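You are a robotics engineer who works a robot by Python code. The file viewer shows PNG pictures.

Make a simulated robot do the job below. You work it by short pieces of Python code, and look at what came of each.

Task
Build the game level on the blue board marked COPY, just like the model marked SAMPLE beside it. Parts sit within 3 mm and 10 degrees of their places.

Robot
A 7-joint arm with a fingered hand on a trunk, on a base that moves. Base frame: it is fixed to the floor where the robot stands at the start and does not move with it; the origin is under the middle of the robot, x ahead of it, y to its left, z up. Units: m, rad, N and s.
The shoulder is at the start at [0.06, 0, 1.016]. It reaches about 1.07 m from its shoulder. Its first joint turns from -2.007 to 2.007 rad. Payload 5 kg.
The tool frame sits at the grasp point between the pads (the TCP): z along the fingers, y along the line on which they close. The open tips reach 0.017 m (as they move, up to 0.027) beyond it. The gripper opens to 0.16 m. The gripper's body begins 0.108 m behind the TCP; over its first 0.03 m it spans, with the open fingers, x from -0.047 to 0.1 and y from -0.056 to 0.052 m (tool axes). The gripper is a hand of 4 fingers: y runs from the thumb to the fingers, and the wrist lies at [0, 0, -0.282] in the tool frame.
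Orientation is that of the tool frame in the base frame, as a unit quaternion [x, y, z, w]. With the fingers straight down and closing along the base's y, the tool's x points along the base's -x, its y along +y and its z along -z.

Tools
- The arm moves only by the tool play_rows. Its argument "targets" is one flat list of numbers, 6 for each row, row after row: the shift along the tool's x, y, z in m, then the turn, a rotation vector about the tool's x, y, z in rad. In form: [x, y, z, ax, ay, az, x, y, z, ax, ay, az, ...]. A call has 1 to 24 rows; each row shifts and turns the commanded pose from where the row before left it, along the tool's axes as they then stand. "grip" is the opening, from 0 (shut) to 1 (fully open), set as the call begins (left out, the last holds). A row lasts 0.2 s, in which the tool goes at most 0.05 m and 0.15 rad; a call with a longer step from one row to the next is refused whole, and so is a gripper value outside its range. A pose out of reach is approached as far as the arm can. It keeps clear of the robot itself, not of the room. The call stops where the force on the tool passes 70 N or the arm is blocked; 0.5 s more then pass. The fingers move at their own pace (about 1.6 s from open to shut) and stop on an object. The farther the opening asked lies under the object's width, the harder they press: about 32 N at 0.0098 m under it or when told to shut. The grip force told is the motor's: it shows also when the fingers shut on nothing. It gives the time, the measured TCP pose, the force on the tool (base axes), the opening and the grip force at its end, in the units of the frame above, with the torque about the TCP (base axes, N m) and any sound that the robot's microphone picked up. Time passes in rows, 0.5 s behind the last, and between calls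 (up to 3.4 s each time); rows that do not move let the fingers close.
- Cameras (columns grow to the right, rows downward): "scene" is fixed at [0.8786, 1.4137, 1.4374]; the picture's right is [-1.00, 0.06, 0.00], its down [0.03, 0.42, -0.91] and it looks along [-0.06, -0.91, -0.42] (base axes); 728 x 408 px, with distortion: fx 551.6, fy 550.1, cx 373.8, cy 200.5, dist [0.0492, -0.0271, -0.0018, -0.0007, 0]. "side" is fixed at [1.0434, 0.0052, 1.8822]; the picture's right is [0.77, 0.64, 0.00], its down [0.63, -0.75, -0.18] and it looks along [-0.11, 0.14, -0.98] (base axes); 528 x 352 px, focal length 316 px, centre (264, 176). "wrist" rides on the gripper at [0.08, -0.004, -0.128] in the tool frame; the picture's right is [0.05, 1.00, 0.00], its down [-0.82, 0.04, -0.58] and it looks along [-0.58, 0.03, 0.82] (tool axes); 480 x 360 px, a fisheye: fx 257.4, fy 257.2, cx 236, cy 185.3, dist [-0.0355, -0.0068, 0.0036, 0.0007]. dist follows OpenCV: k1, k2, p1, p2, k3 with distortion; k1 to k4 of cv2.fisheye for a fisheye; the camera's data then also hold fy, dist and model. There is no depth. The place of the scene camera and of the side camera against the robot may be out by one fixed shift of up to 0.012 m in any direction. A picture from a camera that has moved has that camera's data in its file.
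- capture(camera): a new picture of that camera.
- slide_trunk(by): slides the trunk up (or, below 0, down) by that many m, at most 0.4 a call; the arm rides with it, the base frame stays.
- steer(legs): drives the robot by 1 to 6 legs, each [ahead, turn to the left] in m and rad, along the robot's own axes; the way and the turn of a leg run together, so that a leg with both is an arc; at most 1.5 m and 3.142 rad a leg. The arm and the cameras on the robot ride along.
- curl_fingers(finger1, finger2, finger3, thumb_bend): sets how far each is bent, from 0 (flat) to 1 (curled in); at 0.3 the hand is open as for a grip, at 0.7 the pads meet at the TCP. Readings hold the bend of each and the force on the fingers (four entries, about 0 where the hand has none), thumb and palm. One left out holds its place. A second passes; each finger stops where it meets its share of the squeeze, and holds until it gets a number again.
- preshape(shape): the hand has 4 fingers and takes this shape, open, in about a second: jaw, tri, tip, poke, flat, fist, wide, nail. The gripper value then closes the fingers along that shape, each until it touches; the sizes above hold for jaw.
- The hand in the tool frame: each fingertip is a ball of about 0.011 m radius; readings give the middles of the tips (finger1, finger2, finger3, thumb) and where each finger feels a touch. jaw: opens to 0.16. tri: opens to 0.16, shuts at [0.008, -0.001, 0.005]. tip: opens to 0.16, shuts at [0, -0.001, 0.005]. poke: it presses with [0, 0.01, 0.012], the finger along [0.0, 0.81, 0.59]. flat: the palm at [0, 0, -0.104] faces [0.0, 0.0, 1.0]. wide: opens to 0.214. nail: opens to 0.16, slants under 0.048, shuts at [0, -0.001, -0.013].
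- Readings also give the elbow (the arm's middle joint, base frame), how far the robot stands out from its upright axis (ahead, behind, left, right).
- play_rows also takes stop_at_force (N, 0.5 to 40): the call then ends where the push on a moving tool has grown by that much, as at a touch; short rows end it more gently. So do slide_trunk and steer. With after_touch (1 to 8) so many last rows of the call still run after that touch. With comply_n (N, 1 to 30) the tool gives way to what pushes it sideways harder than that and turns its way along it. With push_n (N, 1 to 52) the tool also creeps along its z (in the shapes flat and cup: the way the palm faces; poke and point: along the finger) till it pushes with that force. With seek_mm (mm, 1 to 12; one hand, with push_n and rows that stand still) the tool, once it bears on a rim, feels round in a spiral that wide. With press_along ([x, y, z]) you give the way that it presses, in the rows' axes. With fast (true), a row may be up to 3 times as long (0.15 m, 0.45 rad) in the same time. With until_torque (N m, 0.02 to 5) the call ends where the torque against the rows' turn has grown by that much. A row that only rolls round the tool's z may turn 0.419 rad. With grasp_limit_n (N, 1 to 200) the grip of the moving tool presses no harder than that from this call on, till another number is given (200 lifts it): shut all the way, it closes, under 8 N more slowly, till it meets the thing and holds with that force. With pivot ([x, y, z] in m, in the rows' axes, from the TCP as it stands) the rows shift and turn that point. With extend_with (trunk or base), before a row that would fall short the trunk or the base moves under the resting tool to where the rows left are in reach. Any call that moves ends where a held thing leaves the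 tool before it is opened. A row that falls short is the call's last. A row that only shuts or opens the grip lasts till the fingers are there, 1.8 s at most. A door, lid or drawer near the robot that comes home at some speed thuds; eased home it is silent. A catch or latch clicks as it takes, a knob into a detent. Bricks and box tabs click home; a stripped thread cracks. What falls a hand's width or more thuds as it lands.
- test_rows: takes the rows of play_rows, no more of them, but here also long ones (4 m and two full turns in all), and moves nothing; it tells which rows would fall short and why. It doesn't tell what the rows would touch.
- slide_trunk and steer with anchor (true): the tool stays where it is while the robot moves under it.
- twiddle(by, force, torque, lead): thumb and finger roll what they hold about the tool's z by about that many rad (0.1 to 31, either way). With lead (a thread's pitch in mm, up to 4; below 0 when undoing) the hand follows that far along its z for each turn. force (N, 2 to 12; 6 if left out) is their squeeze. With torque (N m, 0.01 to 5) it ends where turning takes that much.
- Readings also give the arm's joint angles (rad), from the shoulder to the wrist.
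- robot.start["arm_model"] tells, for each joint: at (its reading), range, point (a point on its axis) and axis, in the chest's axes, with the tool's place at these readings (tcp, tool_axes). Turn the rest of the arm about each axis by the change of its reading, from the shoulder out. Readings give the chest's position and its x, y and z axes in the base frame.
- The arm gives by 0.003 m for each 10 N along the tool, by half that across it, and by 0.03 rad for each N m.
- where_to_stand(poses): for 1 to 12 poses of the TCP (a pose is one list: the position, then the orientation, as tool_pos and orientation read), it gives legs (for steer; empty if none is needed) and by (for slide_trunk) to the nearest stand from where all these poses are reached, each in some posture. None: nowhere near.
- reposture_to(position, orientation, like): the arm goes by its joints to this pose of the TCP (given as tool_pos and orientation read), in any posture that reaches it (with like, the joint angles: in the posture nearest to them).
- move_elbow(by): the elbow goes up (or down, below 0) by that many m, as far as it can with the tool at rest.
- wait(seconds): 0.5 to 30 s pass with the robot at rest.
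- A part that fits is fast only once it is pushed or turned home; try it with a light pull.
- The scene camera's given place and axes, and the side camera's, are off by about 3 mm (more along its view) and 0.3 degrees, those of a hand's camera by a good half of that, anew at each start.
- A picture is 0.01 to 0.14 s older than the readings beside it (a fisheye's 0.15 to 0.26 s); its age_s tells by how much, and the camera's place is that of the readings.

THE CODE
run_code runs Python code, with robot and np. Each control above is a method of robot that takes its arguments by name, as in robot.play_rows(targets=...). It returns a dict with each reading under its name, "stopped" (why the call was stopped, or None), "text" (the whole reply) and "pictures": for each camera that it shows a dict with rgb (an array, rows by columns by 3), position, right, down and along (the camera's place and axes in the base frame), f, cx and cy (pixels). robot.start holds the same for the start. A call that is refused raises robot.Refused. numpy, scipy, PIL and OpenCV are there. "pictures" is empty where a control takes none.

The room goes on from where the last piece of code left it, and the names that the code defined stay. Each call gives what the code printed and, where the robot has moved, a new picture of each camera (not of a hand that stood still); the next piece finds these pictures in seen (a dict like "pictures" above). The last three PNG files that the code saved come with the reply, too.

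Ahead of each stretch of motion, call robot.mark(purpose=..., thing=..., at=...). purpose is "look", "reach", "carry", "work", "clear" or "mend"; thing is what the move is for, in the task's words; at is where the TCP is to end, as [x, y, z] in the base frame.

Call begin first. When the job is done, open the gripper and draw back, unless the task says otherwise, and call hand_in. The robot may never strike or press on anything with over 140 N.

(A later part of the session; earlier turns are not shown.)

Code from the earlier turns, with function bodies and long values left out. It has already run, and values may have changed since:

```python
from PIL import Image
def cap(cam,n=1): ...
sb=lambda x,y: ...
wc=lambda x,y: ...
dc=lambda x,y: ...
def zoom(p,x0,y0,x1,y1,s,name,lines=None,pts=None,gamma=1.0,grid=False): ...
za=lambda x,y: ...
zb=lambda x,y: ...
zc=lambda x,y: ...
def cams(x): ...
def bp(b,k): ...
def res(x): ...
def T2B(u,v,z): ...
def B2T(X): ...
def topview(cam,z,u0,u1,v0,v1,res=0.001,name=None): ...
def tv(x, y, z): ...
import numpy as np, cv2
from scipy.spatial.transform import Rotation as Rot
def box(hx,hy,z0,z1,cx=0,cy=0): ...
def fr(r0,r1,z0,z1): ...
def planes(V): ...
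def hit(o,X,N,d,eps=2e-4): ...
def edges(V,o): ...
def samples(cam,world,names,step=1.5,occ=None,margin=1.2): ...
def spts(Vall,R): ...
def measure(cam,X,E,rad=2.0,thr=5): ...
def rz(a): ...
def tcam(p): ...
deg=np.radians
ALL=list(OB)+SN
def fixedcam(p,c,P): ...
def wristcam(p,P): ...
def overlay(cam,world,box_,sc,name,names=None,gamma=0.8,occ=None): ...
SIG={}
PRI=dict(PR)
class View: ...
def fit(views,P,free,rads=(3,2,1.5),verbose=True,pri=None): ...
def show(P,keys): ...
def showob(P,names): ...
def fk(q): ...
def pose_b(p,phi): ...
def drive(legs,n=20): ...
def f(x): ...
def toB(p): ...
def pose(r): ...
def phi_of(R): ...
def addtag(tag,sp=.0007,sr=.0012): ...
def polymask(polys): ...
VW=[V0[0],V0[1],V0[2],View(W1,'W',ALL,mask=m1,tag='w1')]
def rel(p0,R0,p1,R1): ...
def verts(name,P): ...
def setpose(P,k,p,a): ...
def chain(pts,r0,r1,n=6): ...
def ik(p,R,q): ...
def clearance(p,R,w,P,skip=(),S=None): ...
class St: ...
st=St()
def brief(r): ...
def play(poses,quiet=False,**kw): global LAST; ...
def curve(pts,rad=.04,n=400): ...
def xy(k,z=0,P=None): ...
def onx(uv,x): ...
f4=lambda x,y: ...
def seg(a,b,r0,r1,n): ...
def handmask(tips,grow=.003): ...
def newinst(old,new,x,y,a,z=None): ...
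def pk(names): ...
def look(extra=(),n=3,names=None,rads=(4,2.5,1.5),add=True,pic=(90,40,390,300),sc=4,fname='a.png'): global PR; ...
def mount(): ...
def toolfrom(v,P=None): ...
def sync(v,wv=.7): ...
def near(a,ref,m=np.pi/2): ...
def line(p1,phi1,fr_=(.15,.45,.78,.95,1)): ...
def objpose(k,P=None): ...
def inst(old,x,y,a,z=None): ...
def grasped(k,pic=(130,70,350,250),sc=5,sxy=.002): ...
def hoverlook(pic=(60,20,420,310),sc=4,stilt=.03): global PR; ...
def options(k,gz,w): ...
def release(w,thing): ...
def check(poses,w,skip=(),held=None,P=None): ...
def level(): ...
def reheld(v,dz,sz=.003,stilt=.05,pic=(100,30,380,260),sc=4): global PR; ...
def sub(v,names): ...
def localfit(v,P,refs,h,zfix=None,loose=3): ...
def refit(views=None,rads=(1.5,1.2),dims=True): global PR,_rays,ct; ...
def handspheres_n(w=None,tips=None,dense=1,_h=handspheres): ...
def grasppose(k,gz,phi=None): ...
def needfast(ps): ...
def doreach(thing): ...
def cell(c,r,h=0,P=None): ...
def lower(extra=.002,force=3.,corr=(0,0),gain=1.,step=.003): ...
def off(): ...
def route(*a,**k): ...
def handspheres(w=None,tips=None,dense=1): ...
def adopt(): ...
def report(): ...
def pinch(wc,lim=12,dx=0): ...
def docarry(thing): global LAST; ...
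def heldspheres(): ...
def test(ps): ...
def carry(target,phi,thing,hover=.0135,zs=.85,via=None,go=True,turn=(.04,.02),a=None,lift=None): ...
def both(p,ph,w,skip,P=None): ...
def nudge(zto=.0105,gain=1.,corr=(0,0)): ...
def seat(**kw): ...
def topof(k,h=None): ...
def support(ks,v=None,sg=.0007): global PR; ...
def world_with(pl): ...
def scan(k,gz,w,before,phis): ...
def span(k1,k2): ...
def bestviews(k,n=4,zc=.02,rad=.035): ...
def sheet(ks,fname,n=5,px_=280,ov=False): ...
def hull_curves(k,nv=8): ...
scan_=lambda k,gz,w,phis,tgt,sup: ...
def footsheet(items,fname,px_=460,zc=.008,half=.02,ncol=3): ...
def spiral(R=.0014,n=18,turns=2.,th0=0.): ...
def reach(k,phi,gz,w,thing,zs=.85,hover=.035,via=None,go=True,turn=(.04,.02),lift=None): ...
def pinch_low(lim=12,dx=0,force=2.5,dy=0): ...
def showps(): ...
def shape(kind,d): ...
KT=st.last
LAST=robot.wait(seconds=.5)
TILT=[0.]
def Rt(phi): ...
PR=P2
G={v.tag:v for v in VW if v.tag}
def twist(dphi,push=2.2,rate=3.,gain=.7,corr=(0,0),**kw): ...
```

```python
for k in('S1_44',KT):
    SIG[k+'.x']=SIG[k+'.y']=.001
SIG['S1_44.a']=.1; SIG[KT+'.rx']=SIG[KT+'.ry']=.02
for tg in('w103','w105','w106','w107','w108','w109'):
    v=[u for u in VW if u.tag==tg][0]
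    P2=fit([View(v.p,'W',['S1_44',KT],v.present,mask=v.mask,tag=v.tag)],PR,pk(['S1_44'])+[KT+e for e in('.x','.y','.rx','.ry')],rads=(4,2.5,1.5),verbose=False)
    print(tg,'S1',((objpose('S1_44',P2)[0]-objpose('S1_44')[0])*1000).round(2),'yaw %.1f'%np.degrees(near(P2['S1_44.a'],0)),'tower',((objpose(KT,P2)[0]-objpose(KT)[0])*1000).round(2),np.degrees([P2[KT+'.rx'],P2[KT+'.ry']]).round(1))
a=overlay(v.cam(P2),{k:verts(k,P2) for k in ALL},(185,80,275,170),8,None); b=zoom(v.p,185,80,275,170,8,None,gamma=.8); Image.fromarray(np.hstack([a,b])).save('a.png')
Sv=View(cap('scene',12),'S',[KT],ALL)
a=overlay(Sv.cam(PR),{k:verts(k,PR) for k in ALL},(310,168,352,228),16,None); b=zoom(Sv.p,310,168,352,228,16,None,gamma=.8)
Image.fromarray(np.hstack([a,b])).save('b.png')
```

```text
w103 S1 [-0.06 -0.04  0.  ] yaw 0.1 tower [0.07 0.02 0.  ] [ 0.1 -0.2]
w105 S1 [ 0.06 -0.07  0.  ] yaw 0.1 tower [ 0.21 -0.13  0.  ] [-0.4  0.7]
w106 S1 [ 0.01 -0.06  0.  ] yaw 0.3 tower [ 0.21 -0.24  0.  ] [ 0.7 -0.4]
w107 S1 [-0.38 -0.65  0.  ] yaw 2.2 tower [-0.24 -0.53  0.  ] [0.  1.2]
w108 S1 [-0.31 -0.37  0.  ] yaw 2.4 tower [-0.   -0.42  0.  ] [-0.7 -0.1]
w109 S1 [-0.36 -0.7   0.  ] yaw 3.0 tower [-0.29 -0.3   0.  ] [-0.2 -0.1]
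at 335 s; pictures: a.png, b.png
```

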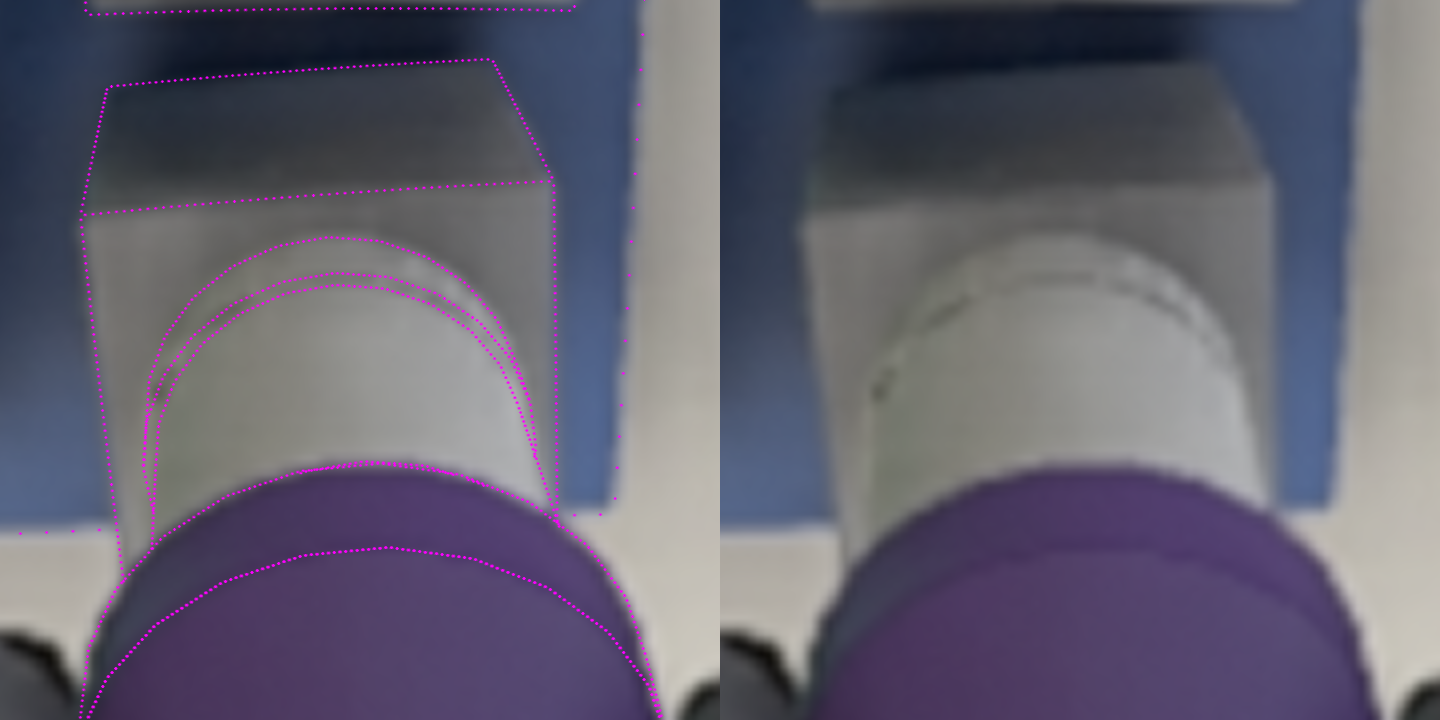

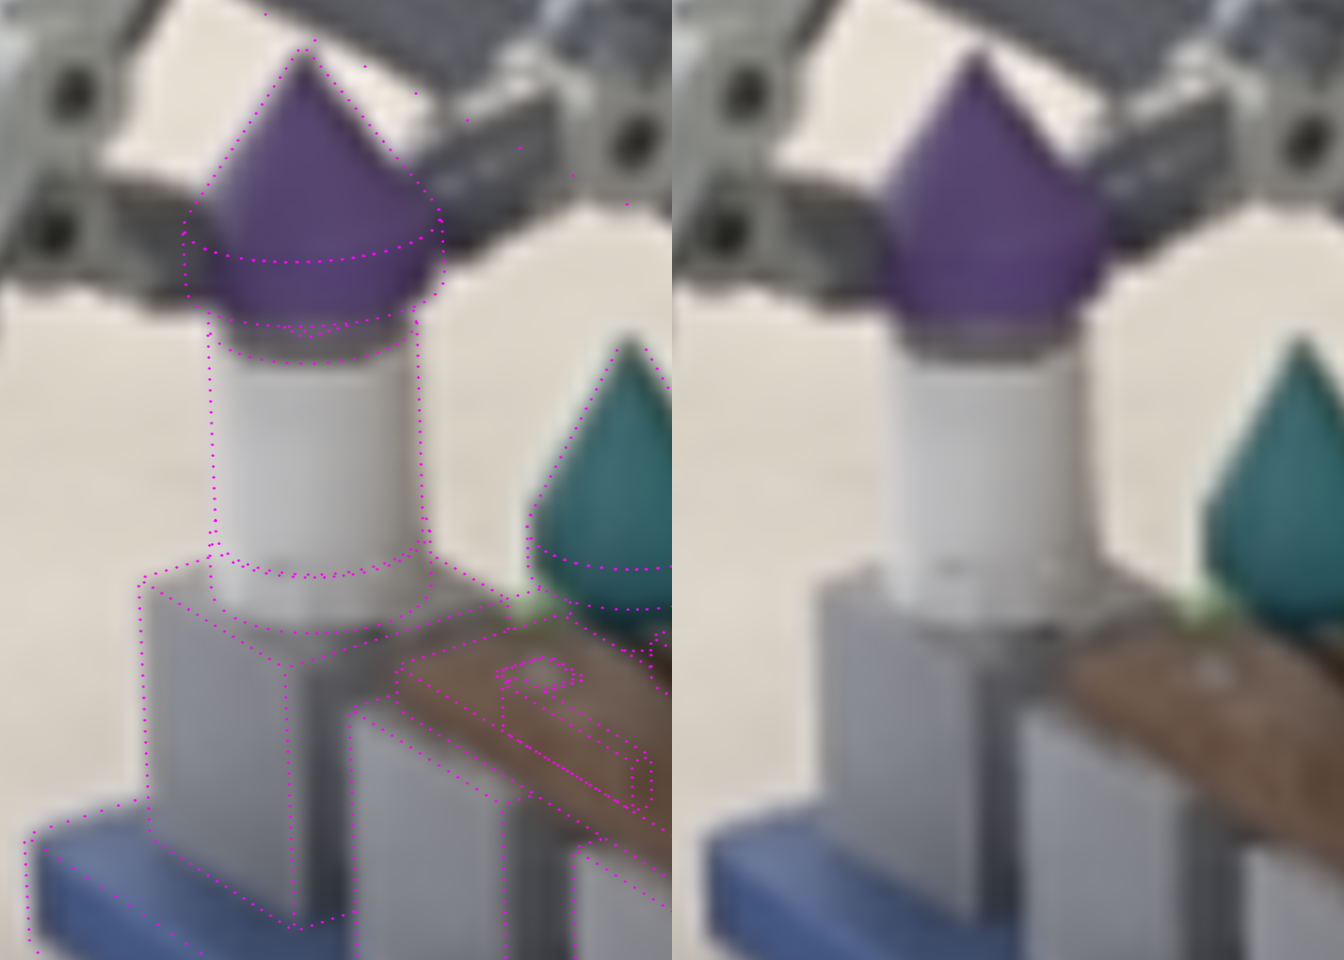

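```python
for e in('.x','.y','.a'): PR['S1_44'+e]=PRI['S1_44'+e]=P2['S1_44'+e]
for e in('.x','.y'): PR[KT+e]=PRI[KT+e]=P2[KT+e]
VW[:]=[v for v in VW if v.tag not in('w102','w103','w104','w105','w106','w107','w108')]
t=topof(KT,.0474); st.target=(t,st.target[1])
def axisoff(z=.011):
    p,R=objpose(st.held); return (p+R@[0,0,z]-st.target[0])[:2]
def twist(dphi,push=1.6,rate=3.,gain=.8,zp=.011,corr=(0,0),**kw):
    d=np.r_[-axisoff(zp)*gain,0]+Rt(st.phi)@[*corr,0]; d[2]=0; n=max(1,int(np.ceil(abs(dphi)/rate))); p,R=objpose(st.held); e=p+R@[0,0,zp]-toolfrom(st.v)[0]; e[2]=0
    ps=[(st.p+d+e-rz(deg(dphi)*i/n)@e,st.phi+deg(dphi)*i/n) for i in range(1,n+1)]; ps+=[ps[-1]]*3
    z0=pose(LAST)[0][2]; r=play(ps,push_n=push,quiet=True,**kw); pm,Rm=pose(r)
    print('t',r['t'],'phi %.1f'%np.degrees(st.phi),'sank %.1f mm'%((z0-pm[2])*1000),'F',r['mean force'],r['wrist_torque'],r['stopped'],r.get('touch'),r['finger forces'])
    st.v=hoverlook(pic=(100,30,380,260)); adopt(); print('pinch off',axisoff(zp)*1000); return off()[2]
def blockyaw(k):
    v=st.v; P2=fit([View(v.p,'W',[k],v.present,mask=v.mask,tag=v.tag)],PR,pk([k]),rads=(4,2.5,1.5),verbose=False)
    print(k,((objpose(k,P2)[0]-objpose(k)[0])*1000).round(2),'yaw %.1f'%np.degrees(near(P2[k+'.a'],0))); return P2
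print(axisoff()*1000)
z=twist(17); blockyaw('S1_44')
if z>.0055: z=twist(14); blockyaw('S1_44')
```

```text
[ 1.011  -0.7936]
t 337.0 phi -75.0 sank 0.4 mm F [0.59, 0.53, 3.05] [-0.01, 0.03, 0.02] None [None, [-0.0006, 0.0198, -0.0085], None, [-0.0001, -0.0211, -0.0108]] [0.0, 7.9, 0.0, 0.0, 7.8, 0.0]
n 2597 median |e| 0.338
n 220 median |e| 0.264
w110 [ 0.3 -2.1  0.1  2.5 -1.3  0.4] held - predicted [-0.15 -0.57 -0.84] da 0.0 tilt deg [-3.3  1.2]
held - target [-0.99  0.07  6.35] yaw 75.1
pinch off [-0.763   0.6994]
S1_44 [-0.11 -0.07  0.  ] yaw 3.1
t 338.8 phi -61.1 sank 0.5 mm F [-0.19, -0.06, 0.58] [-0.03, 0.02, -0.01] None [None, [0.0027, 0.0209, -0.0021], None, [0.0, -0.021, -0.0057]] [0.1, 9.1, 0.0, 0.0, 9.1, 0.0]
n 2508 median |e| 0.327
n 229 median |e| 0.319
w111 [ 0.2 -1.6 -0.9  5.1  0.7  1.9] held - predicted [-0.79  0.64 -1.16] da 0.0 tilt deg [-7.1  0.7]
held - target [-0.65 -0.56  3.36] yaw 89.1
pinch off [-0.5219  0.8112]
S1_44 [-0.06 -0.12  0.  ] yaw 3.1
at 339 s; pictures: scene, wrist, side, a.png
```

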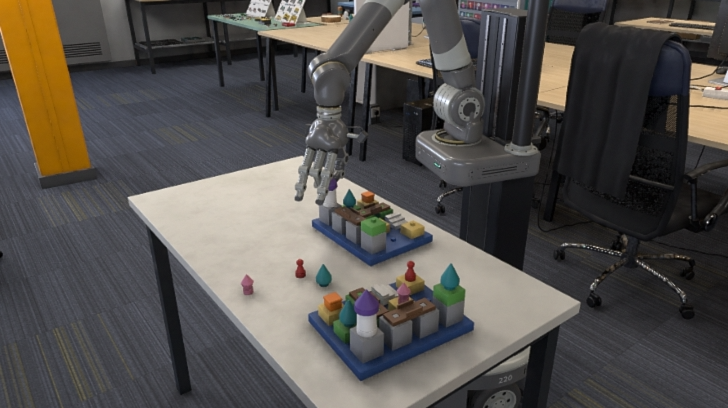

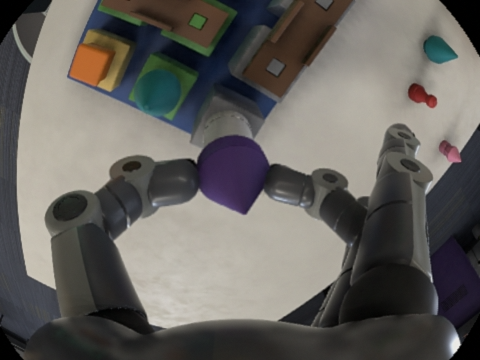

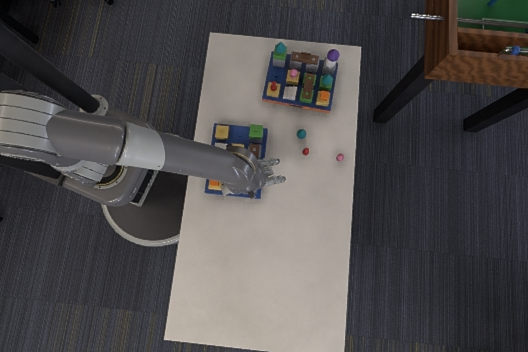

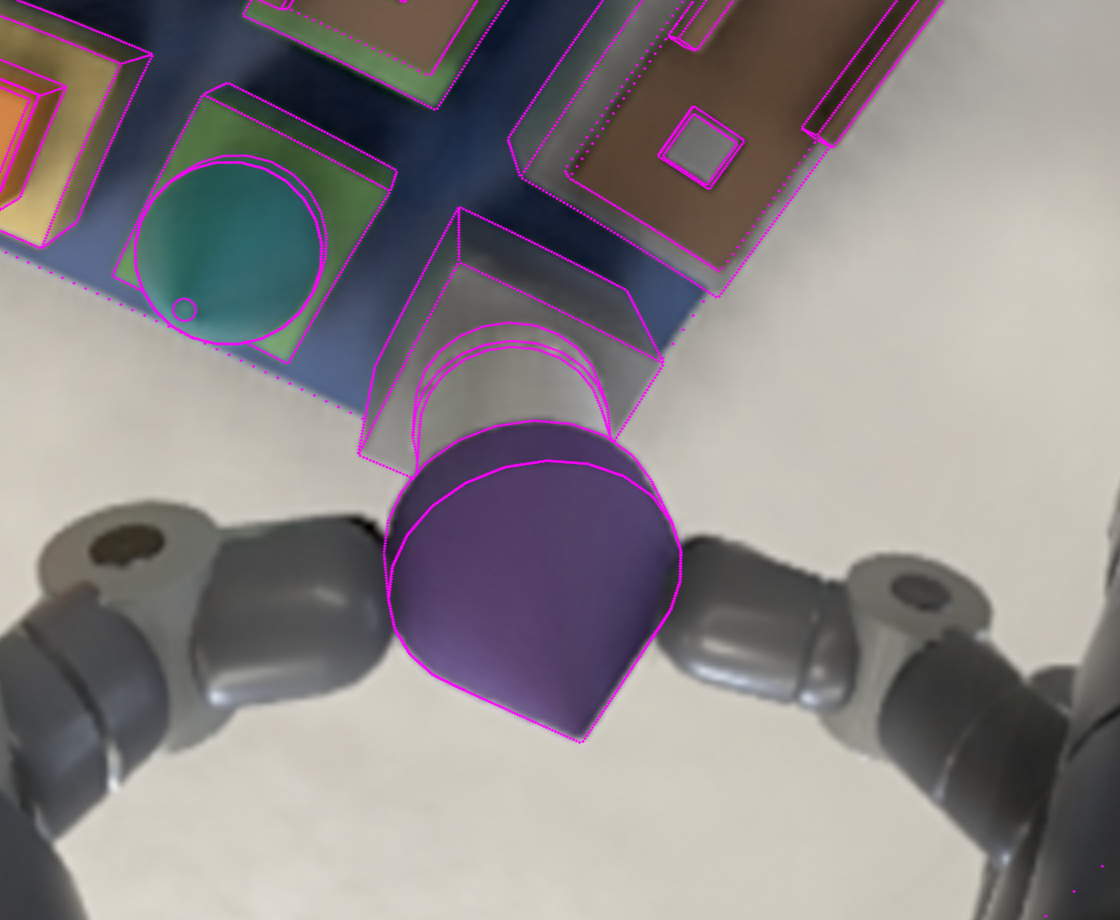

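```python
d=np.r_[-axisoff(.011)*.8,0]
ps=[(st.p+d*f-[0,0,z],st.phi+deg(da)) for f,z,da in((.6,.0005,-1),(1,.0015,-2),(1,.003,-3),(1,.0045,-3),(1,.006,-3))]
r=play(ps,stop_at_force=2.5,w=0,grasp_limit_n=5); st.v=hoverlook(pic=(100,30,380,260),stilt=.1); reheld(st.v,0.001,sz=.002,stilt=.1)
Sv=View(cap('scene',8),'S',[KT],ALL)
a=overlay(Sv.cam(PR),{k:verts(k,PR) for k in ALL},(310,168,352,218),15,None); b=zoom(Sv.p,310,168,352,218,15,None,gamma=.8)
Image.fromarray(np.hstack([a,b])).save('b.png')
```

```text
t 340.3 stop stopped in row 5: the force on the tool changed by as much as was asked; the commanded pose now lies on the row's line, as far along as the tool got | p [0.091  0.0664 0.8693] phi -64.19 tilt [-0.0001 -0.0006] | est [0.091  0.0664 0.8693] -64.19 | F [ 0.3606 -0.0014  0.9   ] w 0.0341 gf 5.4 [0.0, 4.3, 0.0, 0.0, 4.2, 0.0]
   tips [-0.0002, 0.0271, -0.0118] [0.0003, -0.0299, -0.0136] q [-0.007, 0.225, 0.291, 2.091, -0.279, 0.894, -0.663] trunk -0.625
    ['touch: [-, [0.0015, 0.0216, -0.0059], -, [0.0, -0.02, -0.0121]]', "joints allow a turn about the tool's z of: [3.84, -2.793]", "stopped in row 5: the force on the tool changed by as much as was asked; the commanded pose now lies on the row's line, as far along as the tool got"]
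n 2501 median |e| 0.328
n 217 median |e| 0.233
w112 [-0.9 -2.2 -1.6  2.9 -0.  -1.1] held - predicted [ 0.42  0.41 -0.07] da 0.0 tilt deg [-5.4 -0.6]
held - target [-0.55 -0.59 -0.07] yaw 86.1
n 227 median |e| 0.27
held - target [-0.56 -0.56  0.03] yaw 0.0 tilt [-5.1 -0.7] sd {'.x': np.float64(0.13), '.y': np.float64(0.12), '.z': np.float64(0.21), 'rx': np.float64(6.73), 'ry': np.float64(4.85)} in tool [ 0.7473 -0.3361  1.9429]
at 340 s; pictures: scene, wrist, side, a.png, b.png
```

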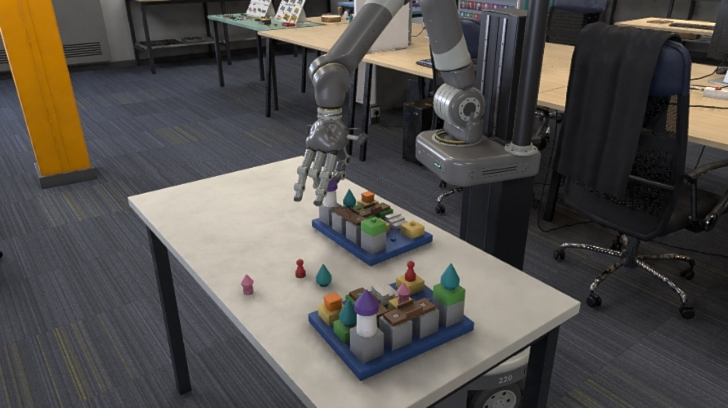

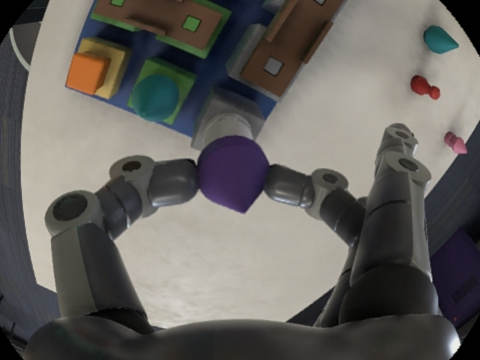

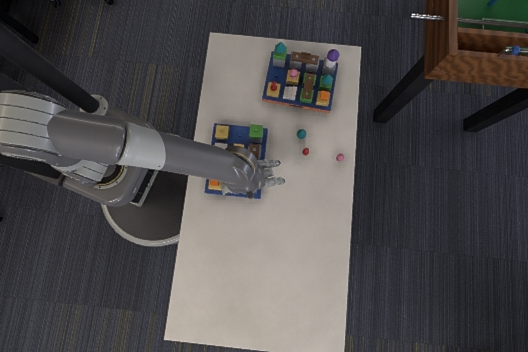

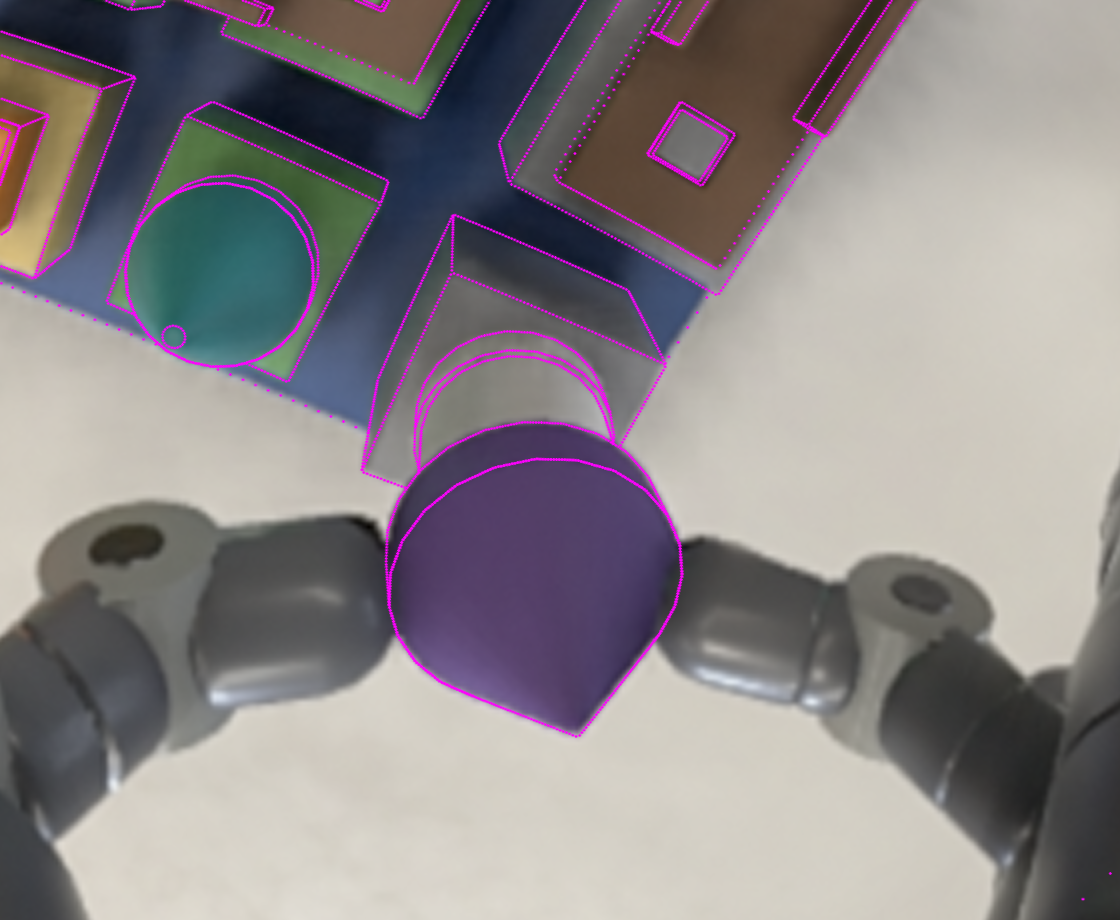

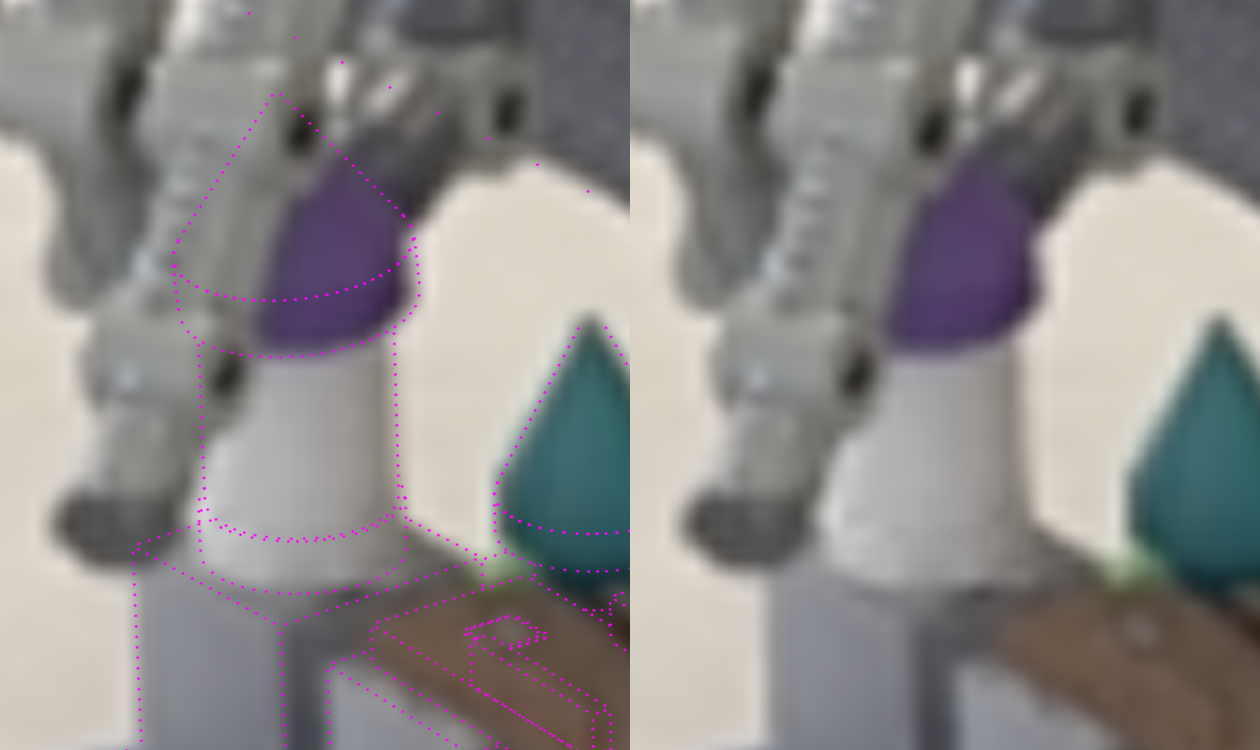

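```python
st.target=(st.target[0]-[0,0,.0013],st.target[1])
release(.047,'roof'); KR=st.last
for e in('.rx','.ry'): SIG[KR+e]=.08
SIG[KR+'.z']=.002
v=look([KR+e for e in('.x','.y','.z','.rx','.ry')],pic=(150,80,320,240),sc=6); sync(v); st.v=v
print((objpose(KR)[0]-topof(KT,.046))*1000,np.degrees([PR[KR+'.rx'],PR[KR+'.ry']])); blockyaw('S1_44');
```

```text
t 341.8 stop None | p [0.0909 0.0666 0.8691] phi -64.19 tilt [-0.0001 -0.0006] | est [0.0912 0.0653 0.8691] -64.11 | F [-0.2218  0.0286 -0.5   ] w 0.0483 gf 0.0 [0.1, 0.1, 0.1, 0.0, 0.0, 0.1]
   tips [-0.0004, 0.0338, -0.0122] [0.0004, -0.0366, -0.0142] q [-0.007, 0.225, 0.291, 2.091, -0.279, 0.894, -0.663] trunk -0.625
    ['mean force: [0.16, -0.09, 0.35]', "joints allow a turn about the tool's z of: [3.84, -2.793]"]
idle [0.03, 0.1209, -0.012]
n 2782 median |e| 0.307
w113 [-0.9 -2.1 -1.6  2.9  0.  -0.9]
[-0.7761 -0.5958  0.2344] [-0.4017  0.5136]
S1_44 [ 0.01 -0.15  0.  ] yaw 3.1
at 342 s; pictures: scene, wrist, side, a.png
```

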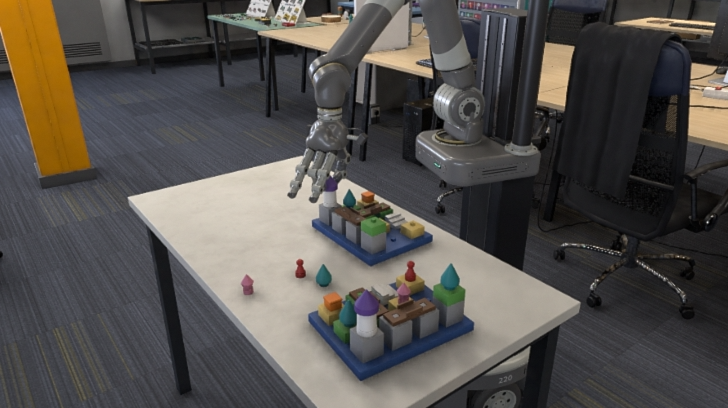

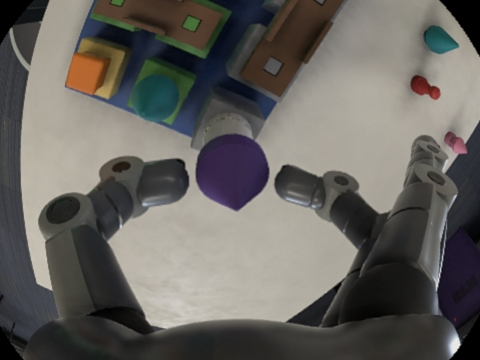

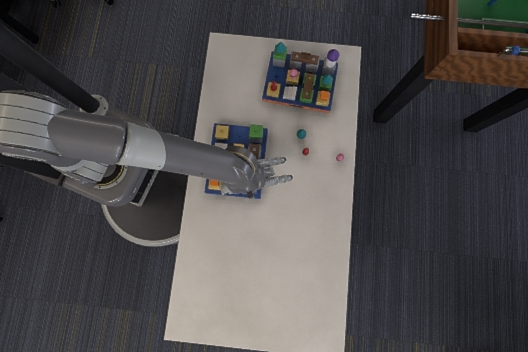

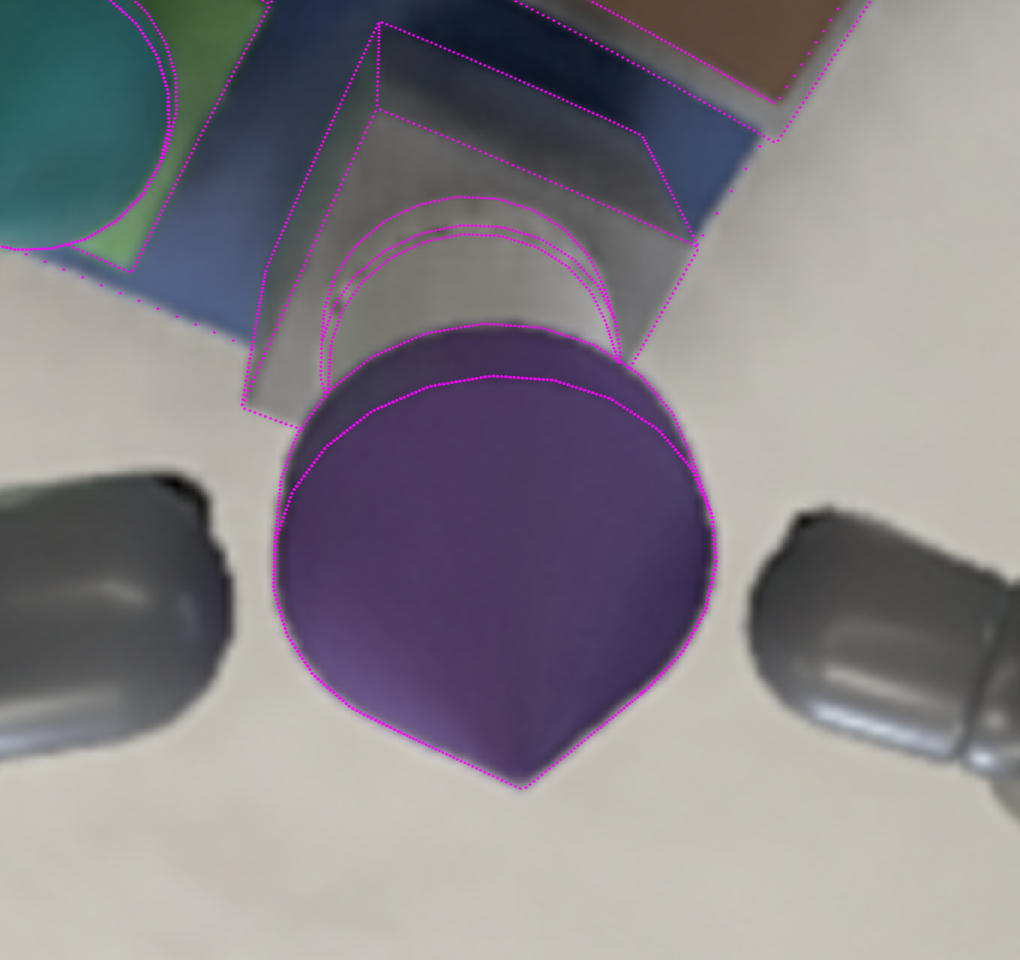

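```python
Sp=cap('scene',40); Dp=cap('side',40); Sv=View(Sp,'S',[],ALL); Dv=View(Dp,'D',[],ALL)
def gcrop(v,k,px_=340,f=.62):
    c=v.cam(PR); V=np.concatenate(verts(k,PR)); uv=c.proj(V); q=(uv.min(0)+uv.max(0))/2; s=np.ptp(uv,axis=0).max()*f
    im=cv2.resize(zoom(v.p,q[0]-s,q[1]-s,q[0]+s,q[1]+s,px_/(2*s),None),(px_,px_)).astype(float); g=im.mean(2); m=(im[...,0]-im[...,1]>18)&(im[...,2]-im[...,1]>3)
    lo,hi=(np.percentile(g[m],[3,99.5]) if m.sum()>100 else (0,255)); im=(np.clip((im-lo*.8)/(hi*1.25-lo*.8),0,1)*255).astype(np.uint8)
    d=c.pos-V.mean(0); cv2.putText(im,'%s %s az%.0f'%(k,v.tag or v.c,np.degrees(np.arctan2(d[1],d[0]))),(2,14),0,.5,(0,0,255)); return im
G={v.tag:v for v in VW if v.tag}
cand=[]
for v in VW:
    if v.c!='W': continue
    c=v.cam(PR); V=np.concatenate(verts('s_pink11',PR)); d=V.mean(0)-c.pos; uv=c.proj(V.mean(0)[None])[0]
    if (c.R.T@d)[2]>0.01 and 5<uv[0]<475 and 5<uv[1]<310 and np.hypot(uv[0]-238,uv[1]-183)<262 and not v.mask is None: cand.append((round(np.linalg.norm(d),3),v.tag,bool(v.mask[int(uv[1]),int(uv[0])])))
print(sorted(cand)[:14]); ok=[c[1] for c in sorted(cand) if not c[2]][:2]
r1=[gcrop(Sv,'s_pink11'),gcrop(Dv,'s_pink11')]+[gcrop(G[t],'s_pink11') for t in ok]; r1+=[np.zeros_like(r1[0])]*(4-len(r1))
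r2=[gcrop(Sv,'pink'),gcrop(Dv,'pink'),gcrop(G['w23'],'pink'),gcrop(G['w18'],'pink')]
r3=[gcrop(G[t],'pink') for t in('w22','w24','w109','w111') if t in G]; r3+=[np.zeros_like(r1[0])]*(4-len(r3))
Image.fromarray(np.vstack([np.hstack(r) for r in(r1,r2,r3)])).save('a.png')
```

```text
[(np.float64(0.27), 'w27', True), (np.float64(0.287), 'w26', True), (np.float64(0.409), 'w25', True), (np.float64(0.413), 'w24', True), (np.float64(0.476), 'w17', True), (np.float64(0.591), 'w0', True)]
at 342 s; pictures: a.png
```

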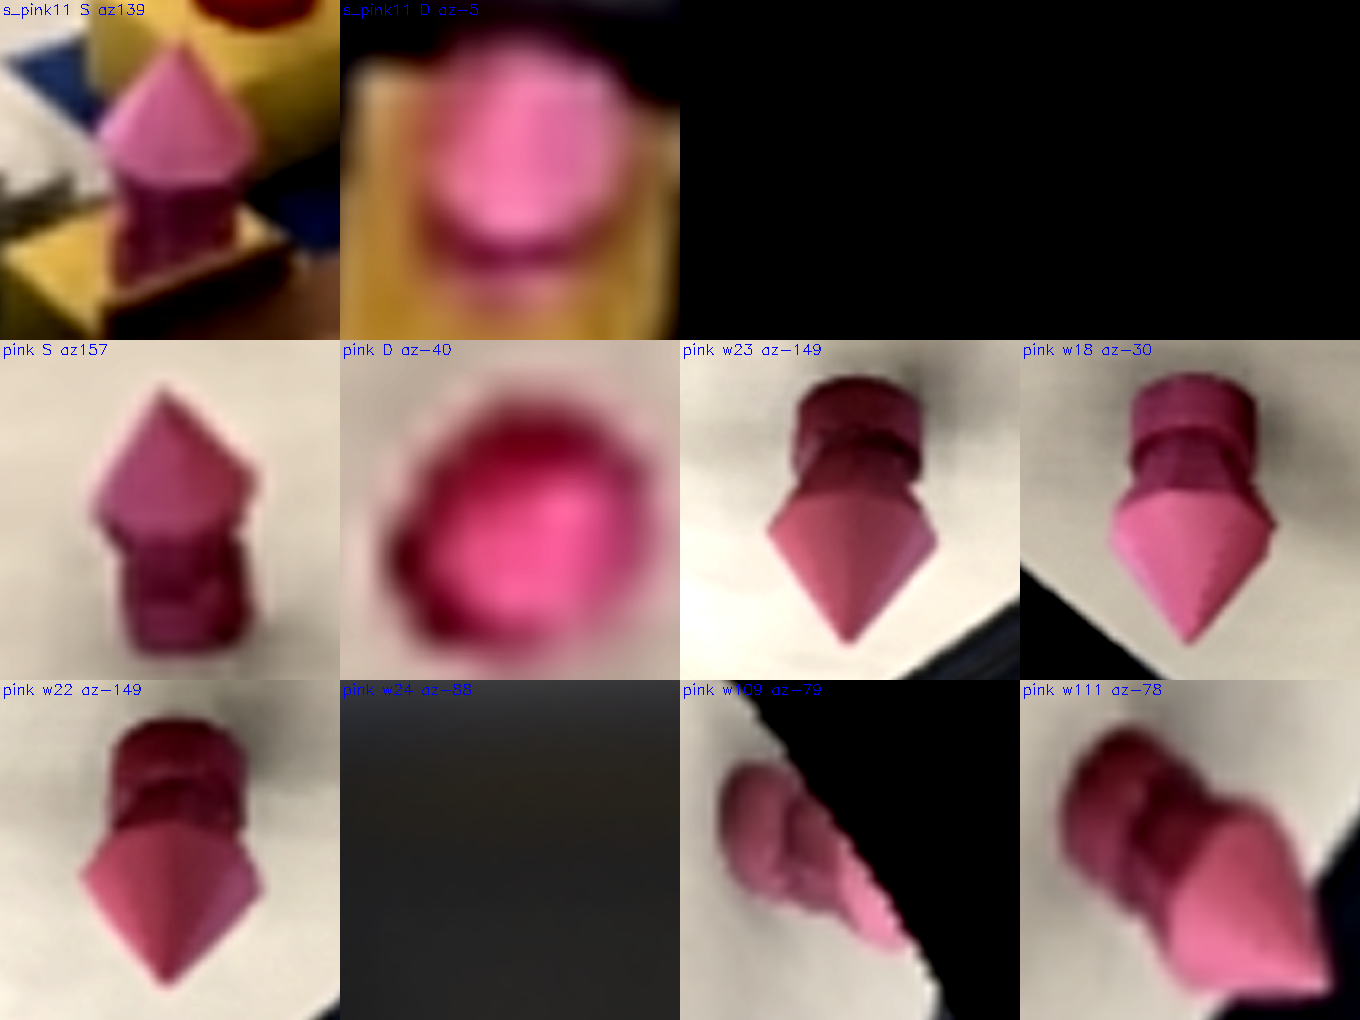

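```python
TILT_now=TILT[0]; TILT[0]=0.; _L=LAST; LAST=dict(LAST); LAST['shape']='tip'
tgt=cell(1,1,.024)
def cl(p,ph,wc,idle,skip):
    tips=[(.03,*idle),(0,wc/2+.010,.006),(-.03,*idle),(0,-wc/2-.012,.004)]
    c=clearance(p,Rt(deg(ph)),wc,PR,skip,S=handspheres(tips=tips)); return '%3.0f %-8s'%(c[0]*1000,c[1][:8])
print('phi | girdle: sweep curled, seat curled, seat open | notch: sweep curled, seat curled, seat open')
for ph in list(range(-276,-139,6))+list(range(-42,79,6)):
    print('%5d'%ph,'|',*[x for gz,wc in((.0258,.019),(.0148,.016)) for x in (cl(tgt+[0,0,gz+.005+.007],ph,wc,(.095,.005),('pink','Y1_23')),cl(tgt+[0,0,gz+.005],ph,wc,(.095,.005),('pink','Y1_23')),cl(tgt+[0,0,gz+.005],ph,.034,(.124,-.0145),('pink','Y1_23')),'|')])
TILT[0]=TILT_now; LAST=_L
```

```text
phi | girdle: sweep curled, seat curled, seat open | notch: sweep curled, seat curled, seat open
 -276 |   3 br1_67    -1 br1_67    -4 br1_67   |  -2 br1_67    -5 br1_67   -10 br1_67   |
 -270 |   5 br1_67     1 br1_67    -0 br1_67   |  -1 br1_67    -5 br1_67   -10 br1_67   |
 -264 |   8 br1_67     1 br1_67     0 br1_67   |  -1 br1_67    -5 br1_67   -10 br1_67   |
 -258 |   8 br1_67     2 br1_67     1 br1_67   |  -1 br1_67    -4 br1_67    -9 br1_67   |
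 -252 |   8 br1_67     2 br1_67     1 br1_67   |  -0 br1_67    -4 br2_71    -8 br1_67   |
 -246 |   9 br1_67     3 br1_67     2 br1_67   |   1 br1_67    -4 br2_71    -7 br1_67   |
 -240 |   8 G4_62      4 G4_62      3 G4_62    |   2 br1_67    -4 br2_71    -4 br1_67   |
 -234 |   6 G4_62      2 G4_62     -1 G4_62    |   0 G4_62     -4 br2_71    -5 G4_62    |
 -228 |   4 G4_62      0 G4_62     -3 G4_62    |  -1 br2_71    -5 G4_62     -8 G4_62    |
 -222 |   4 G4_62      0 G4_62     -3 G4_62    |  -1 G4_62     -5 G4_62     -8 G4_62    |
 -216 |   6 G4_62      2 G4_62     -1 G4_62    |   1 G4_62     -4 br2_71    -5 G4_62    |
 -210 |   8 G4_62      4 G4_62      3 G4_62    |   3 br2_71    -4 br2_71    -1 G4_62    |
 -204 |   3 tree2_88  -0 tree2_88   5 tree2_88 |  -2 tree2_88  -4 br2_71     0 tree2_88 |
 -198 |   0 tree2_88  -3 tree2_88  -6 tree2_88 |  -5 tree2_88  -5 tree2_88 -11 tree2_88 |
 -192 |   2 tree2_88  -1 tree2_88 -10 tree2_88 |  -3 tree2_88  -3 tree2_88 -11 tree2_88 |
 -186 |   8 tree2_88   5 tree2_88  -0 tree2_88 |   4 br2_71     1 br2_71    -5 tree2_88 |
 -180 |   4 S1_44      1 S1_44      2 roof_106 |   1 S1_44      1 S1_44      3 tower_93 |
 -174 |   1 S2_48     -3 S2_48     -8 tower_93 |  -4 S2_48     -7 S2_48    -10 tower_93 |
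 -168 |  -3 br1_67    -8 S2_48    -10 tower_93 |  -9 S2_48    -12 S2_48    -11 tower_93 |
 -162 |  -9 br1_67    -9 br1_67   -10 tower_93 | -13 S2_48    -14 S2_48    -11 tower_93 |
 -156 | -10 br1_67   -13 br1_67     0 tower_93 | -13 br1_67   -20 S2_48     -1 S1_44    |
 -150 | -10 br1_67   -13 br1_67    -2 tower_93 | -13 br1_67   -20 S2_48     -3 tower_93 |
 -144 |  -8 br1_67    -9 br1_67   -10 tower_93 | -13 S2_48    -14 S2_48    -11 tower_93 |
  -42 | -11 G4_62    -13 G4_62     -3 G4_62    | -17 G4_62    -18 G4_62     -6 G4_62    |
  -36 | -16 G4_62    -17 G4_62     -1 G4_62    | -18 G4_62    -23 G4_62     -6 G4_62    |
  -30 | -20 G4_62    -21 G4_62     -5 G4_62    | -21 G4_62    -24 G4_62    -10 G4_62    |
  -24 | -20 G4_62    -21 G4_62      2 G4_62    | -21 G4_62    -24 G4_62     -6 G4_62    |
  -18 | -16 G4_62    -17 G4_62      6 G4_62    | -19 G4_62    -24 G4_62     -4 G4_62    |
  -12 | -11 G4_62    -14 G4_62      8 G4_62    | -17 G4_62    -20 G4_62     -0 G4_62    |
   -6 |  -9 G4_62    -12 G4_62     11 G4_62    | -13 G4_62    -13 G4_62      4 G4_62    |
    0 |  -1 G4_62     -4 G4_62     12 br2_71   |  -4 G4_62     -5 G4_62      5 G2_33    |
    6 |   7 G4_62      5 G4_62     11 br2_71   |   5 G4_62      4 G4_62      5 G2_33    |
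   12 |  16 G4_62     15 G4_62     11 br2_71   |  11 Y3_28      4 Y3_28      5 G2_33    |
   18 |  18 Y3_28     12 Y3_28     11 br2_71   |   9 Y3_28      4 Y3_28      5 G2_33    |
   24 |  15 Y3_28      9 Y3_28     12 br2_71   |   5 Y3_28     -0 Y3_28      6 G2_33    |
   30 |  15 br1_67     8 Y3_28     10 br1_67   |   4 Y3_28     -1 Y3_28      6 br1_67   |
   36 |  12 br1_67     9 br1_67     6 br1_67   |   8 br1_67     4 Y3_28      2 br1_67   |
   42 |   9 br1_67     6 br1_67     3 br1_67   |   5 br1_67     2 br1_67    -1 br1_67   |
   48 |   7 br1_67     4 br1_67     0 br1_67   |   3 br1_67    -1 br1_67    -4 br1_67   |
   54 |   5 br1_67     1 br1_67    -2 br1_67   |   1 br1_67    -3 br1_67    -7 br1_67   |
   60 |   3 br1_67    -1 br1_67    -4 br1_67   |  -1 br1_67    -6 br1_67    -9 br1_67   |
   66 |   2 br1_67    -2 br1_67    -5 br1_67   |  -3 br1_67    -7 br1_67   -10 br1_67   |
   72 |   1 br1_67    -3 br1_67    -6 br1_67   |  -4 br1_67    -9 br1_67   -10 br1_67   |
   78 |   1 br1_67    -3 br1_67    -6 br1_67   |  -3 br1_67    -8 br1_67   -10 br1_67   |
at 342 s; pictures: none, as the robot has not moved
```

```python
TILT[0]=0.; st.off=np.zeros(2)
reach('pink',-25,.0258,.047,'pink gem',zs=.87,lift=.935,via=[np.array([.04,.18,.92])],hover=.05,go=False,turn=(.06,.03)); test(st.ps); showps()
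tips=LAST['fingertips']; S=handspheres(tips=tips); print([round(clearance(p,Rt(ph),.047,PR,(),S)[0]*1000) for p,ph in [(st.p,st.phi)]+st.ps[:6]])
```

```text
16 rows; clear mm: 2:roof_106 3:roof_106 13 5:roof_106 13 44 77 98 96 71 60 50 39 33 33 33
phi -25.0
would fall short: row 13 (row 13: the arm is stretched; short by 0.008 m and 0.0 rad; the last pose is in reach with the trunk moved by 0.05 m; with extend_with the robot looks for a place from which the rows are in reach)
fingertips at the last pose, as now bent (base frame): [[1.039, 0.497, 0.843], [1.082, 0.416, 0.844], [1.098, 0.508, 0.846], [1.092, 0.346, 0.846]]
[[  0.091   0.065   0.88  -64.059]
 [  0.091   0.065   0.898 -64.059]
 [  0.088   0.073   0.923 -64.059]
 [  0.075   0.102   0.93  -62.743]
 [  0.058   0.14    0.925 -57.588]
 [  0.041   0.178   0.919 -51.832]
 [  0.024   0.215   0.911 -46.077]
 [  0.006   0.252   0.902 -40.321]
 [ -0.011   0.289   0.892 -34.566]
 [ -0.028   0.324   0.883 -29.007]
 [ -0.042   0.353   0.874 -25.611]
 [ -0.049   0.369   0.856 -25.   ]
 [ -0.052   0.374   0.84  -25.   ]
 [ -0.052   0.374   0.831 -25.   ]
 [ -0.052   0.374   0.831 -25.   ]
 [ -0.052   0.374   0.831 -25.   ]]
[3, 9, 19, 30, 23, 33, 60]
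at 342 s; pictures: scene, wrist, side
```

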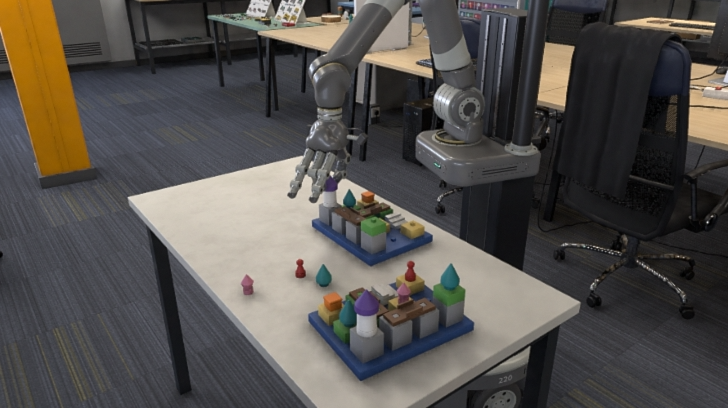

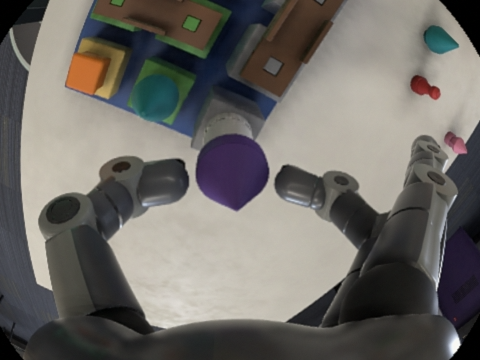

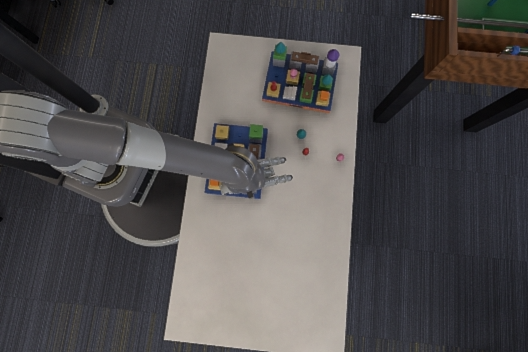

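```python
TILT=[0.,0.]
def Rt(phi,tl=None):
    tl=TILT if tl is None else tl
    return rz(phi)@np.array([[0,-1,0],[-1,0,0],[0,0,-1.]])@Rot.from_rotvec([tl[0],tl[1],0]).as_matrix()
RAMP=[None]
def mkrows(poses):
    rows=[]; p,R=st.p,st.R; n=len(poses)
    for i,(q,ph) in enumerate(poses):
        q=np.array(q,float); tl=None
        if RAMP[0] is not None: f=np.clip((i-1)/max(1,n-7),0,1); tl=np.array(RAMP[0])*(1-f)+np.array(TILT)*f
        R1=Rt(ph,tl); rows+=rel(p,R,q,R1); p,R=q,R1
    return rows,p,ph
def test(ps): print(robot.test_rows(targets=mkrows(ps[:24])[0])['text'].split('fingertips')[0])
def play(poses,quiet=False,**kw):
    global LAST
    rows,p,ph=mkrows(poses)
    if 'w' in kw: kw['grip']=float(kw.pop('w')/.16)
    r=robot.play_rows(targets=rows,**kw); RAMP[0]=None; LAST=r; pm,Rm=pose(r); phm=ph+(phi_of(Rm)-ph+np.pi)%(2*np.pi)-np.pi
    st.log.append((p.copy(),ph,pm,phm,r['stopped']))
    if r['stopped'] or 'push_n' in kw or np.linalg.norm(pm-p)>.004: st.p,st.phi=pm,phm; st.R=Rt(phm)
    else:
        st.p=p+(pm-p)*(.3 if np.linalg.norm(np.array(rows).reshape(-1,6)[:,:3].sum(0))>.05 else 0); st.phi=ph; st.R=Rt(ph)
    if not quiet: brief(r)
    return r
def grasppose(k,gz,phi=None):
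    ph=near(PR[k+'.a'],st.phi) if phi is None else phi
    return xy(k,PR['zt']+gz)-Rt(ph)@[.0003,-.0007,.005],ph
def level(): pass
TILT[:]=[0,deg(-7)]; RAMP[0]=[deg(-4.3),0.]
print(np.degrees(Rot.from_matrix(Rt(st.phi,RAMP[0]).T@pose(LAST)[1]).as_rotvec()),np.degrees(Rot.from_matrix(Rt(st.phi,RAMP[0]).T@st.R).as_rotvec()))
reach('pink',-25,.0258,.047,'pink gem',zs=.865,lift=.94,via=[np.array([.04,.18,.92])],hover=.045,go=False,turn=(.06,.03)); test(st.ps); showps()
_L=LAST; LAST=dict(LAST); LAST['shape']='tip'
for ph in range(-6,73,6):
    g=lambda dz:tgt+[0,0,.0258+dz]-Rt(deg(ph))@[0,0,.005]
    print('%5d'%ph,'|',cl(g(.007),ph,.019,(.095,.005),('pink','Y1_23')),cl(g(0),ph,.019,(.095,.005),('pink','Y1_23')),cl(g(0),ph,.034,(.124,-.0145),('pink','Y1_23')))
LAST=_L
```

```text
[ 0.0192 -0.0385  0.1239] [0. 0. 0.]
17 rows; clear mm: 2:roof_106 2:roof_106 13 13 7:roof_106 32 62 90 94 85 64 55 44 35 30 30 30
phi -25.0
every row is in reach

[[  0.091   0.065   0.879 -64.059]
 [  0.091   0.065   0.896 -64.059]
 [  0.09    0.068   0.919 -64.059]
 [  0.08    0.09    0.935 -63.393]
 [  0.065   0.125   0.93  -59.369]
 [  0.049   0.16    0.923 -54.039]
 [  0.033   0.196   0.915 -48.708]
 [  0.016   0.23    0.906 -43.377]
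 [ -0.      0.265   0.896 -38.046]
 [ -0.017   0.299   0.886 -32.715]
 [ -0.032   0.332   0.877 -27.788]
 [ -0.044   0.356   0.866 -25.347]
 [ -0.05    0.37    0.849 -25.   ]
 [ -0.052   0.373   0.834 -25.   ]
 [ -0.052   0.374   0.826 -25.   ]
 [ -0.052   0.374   0.826 -25.   ]
 [ -0.052   0.374   0.826 -25.   ]]
   -6 |  -6 G4_62     -8 G4_62     12 br2_71  
    0 |   3 G4_62     -0 G4_62     12 br2_71  
    6 |  11 G4_62      9 G4_62     11 br2_71  
   12 |  19 Y3_28     12 Y3_28     11 br2_71  
   18 |  15 Y3_28      9 Y3_28     12 br2_71  
   24 |  12 Y3_28      5 Y3_28     12 br2_71  
   30 |  11 Y3_28      5 Y3_28     12 br1_67  
   36 |  13 br1_67     8 Y3_28      8 br1_67  
   42 |  11 br1_67     8 br1_67     5 br1_67  
   48 |   8 br1_67     5 br1_67     2 br1_67  
   54 |   6 br1_67     3 br1_67    -1 br1_67  
   60 |   4 br1_67     0 br1_67    -3 br1_67  
   66 |   3 br1_67    -1 br1_67    -5 br1_67  
   72 |   2 br1_67    -3 br1_67    -6 br1_67
at 342 s; pictures: scene, wrist, side
```

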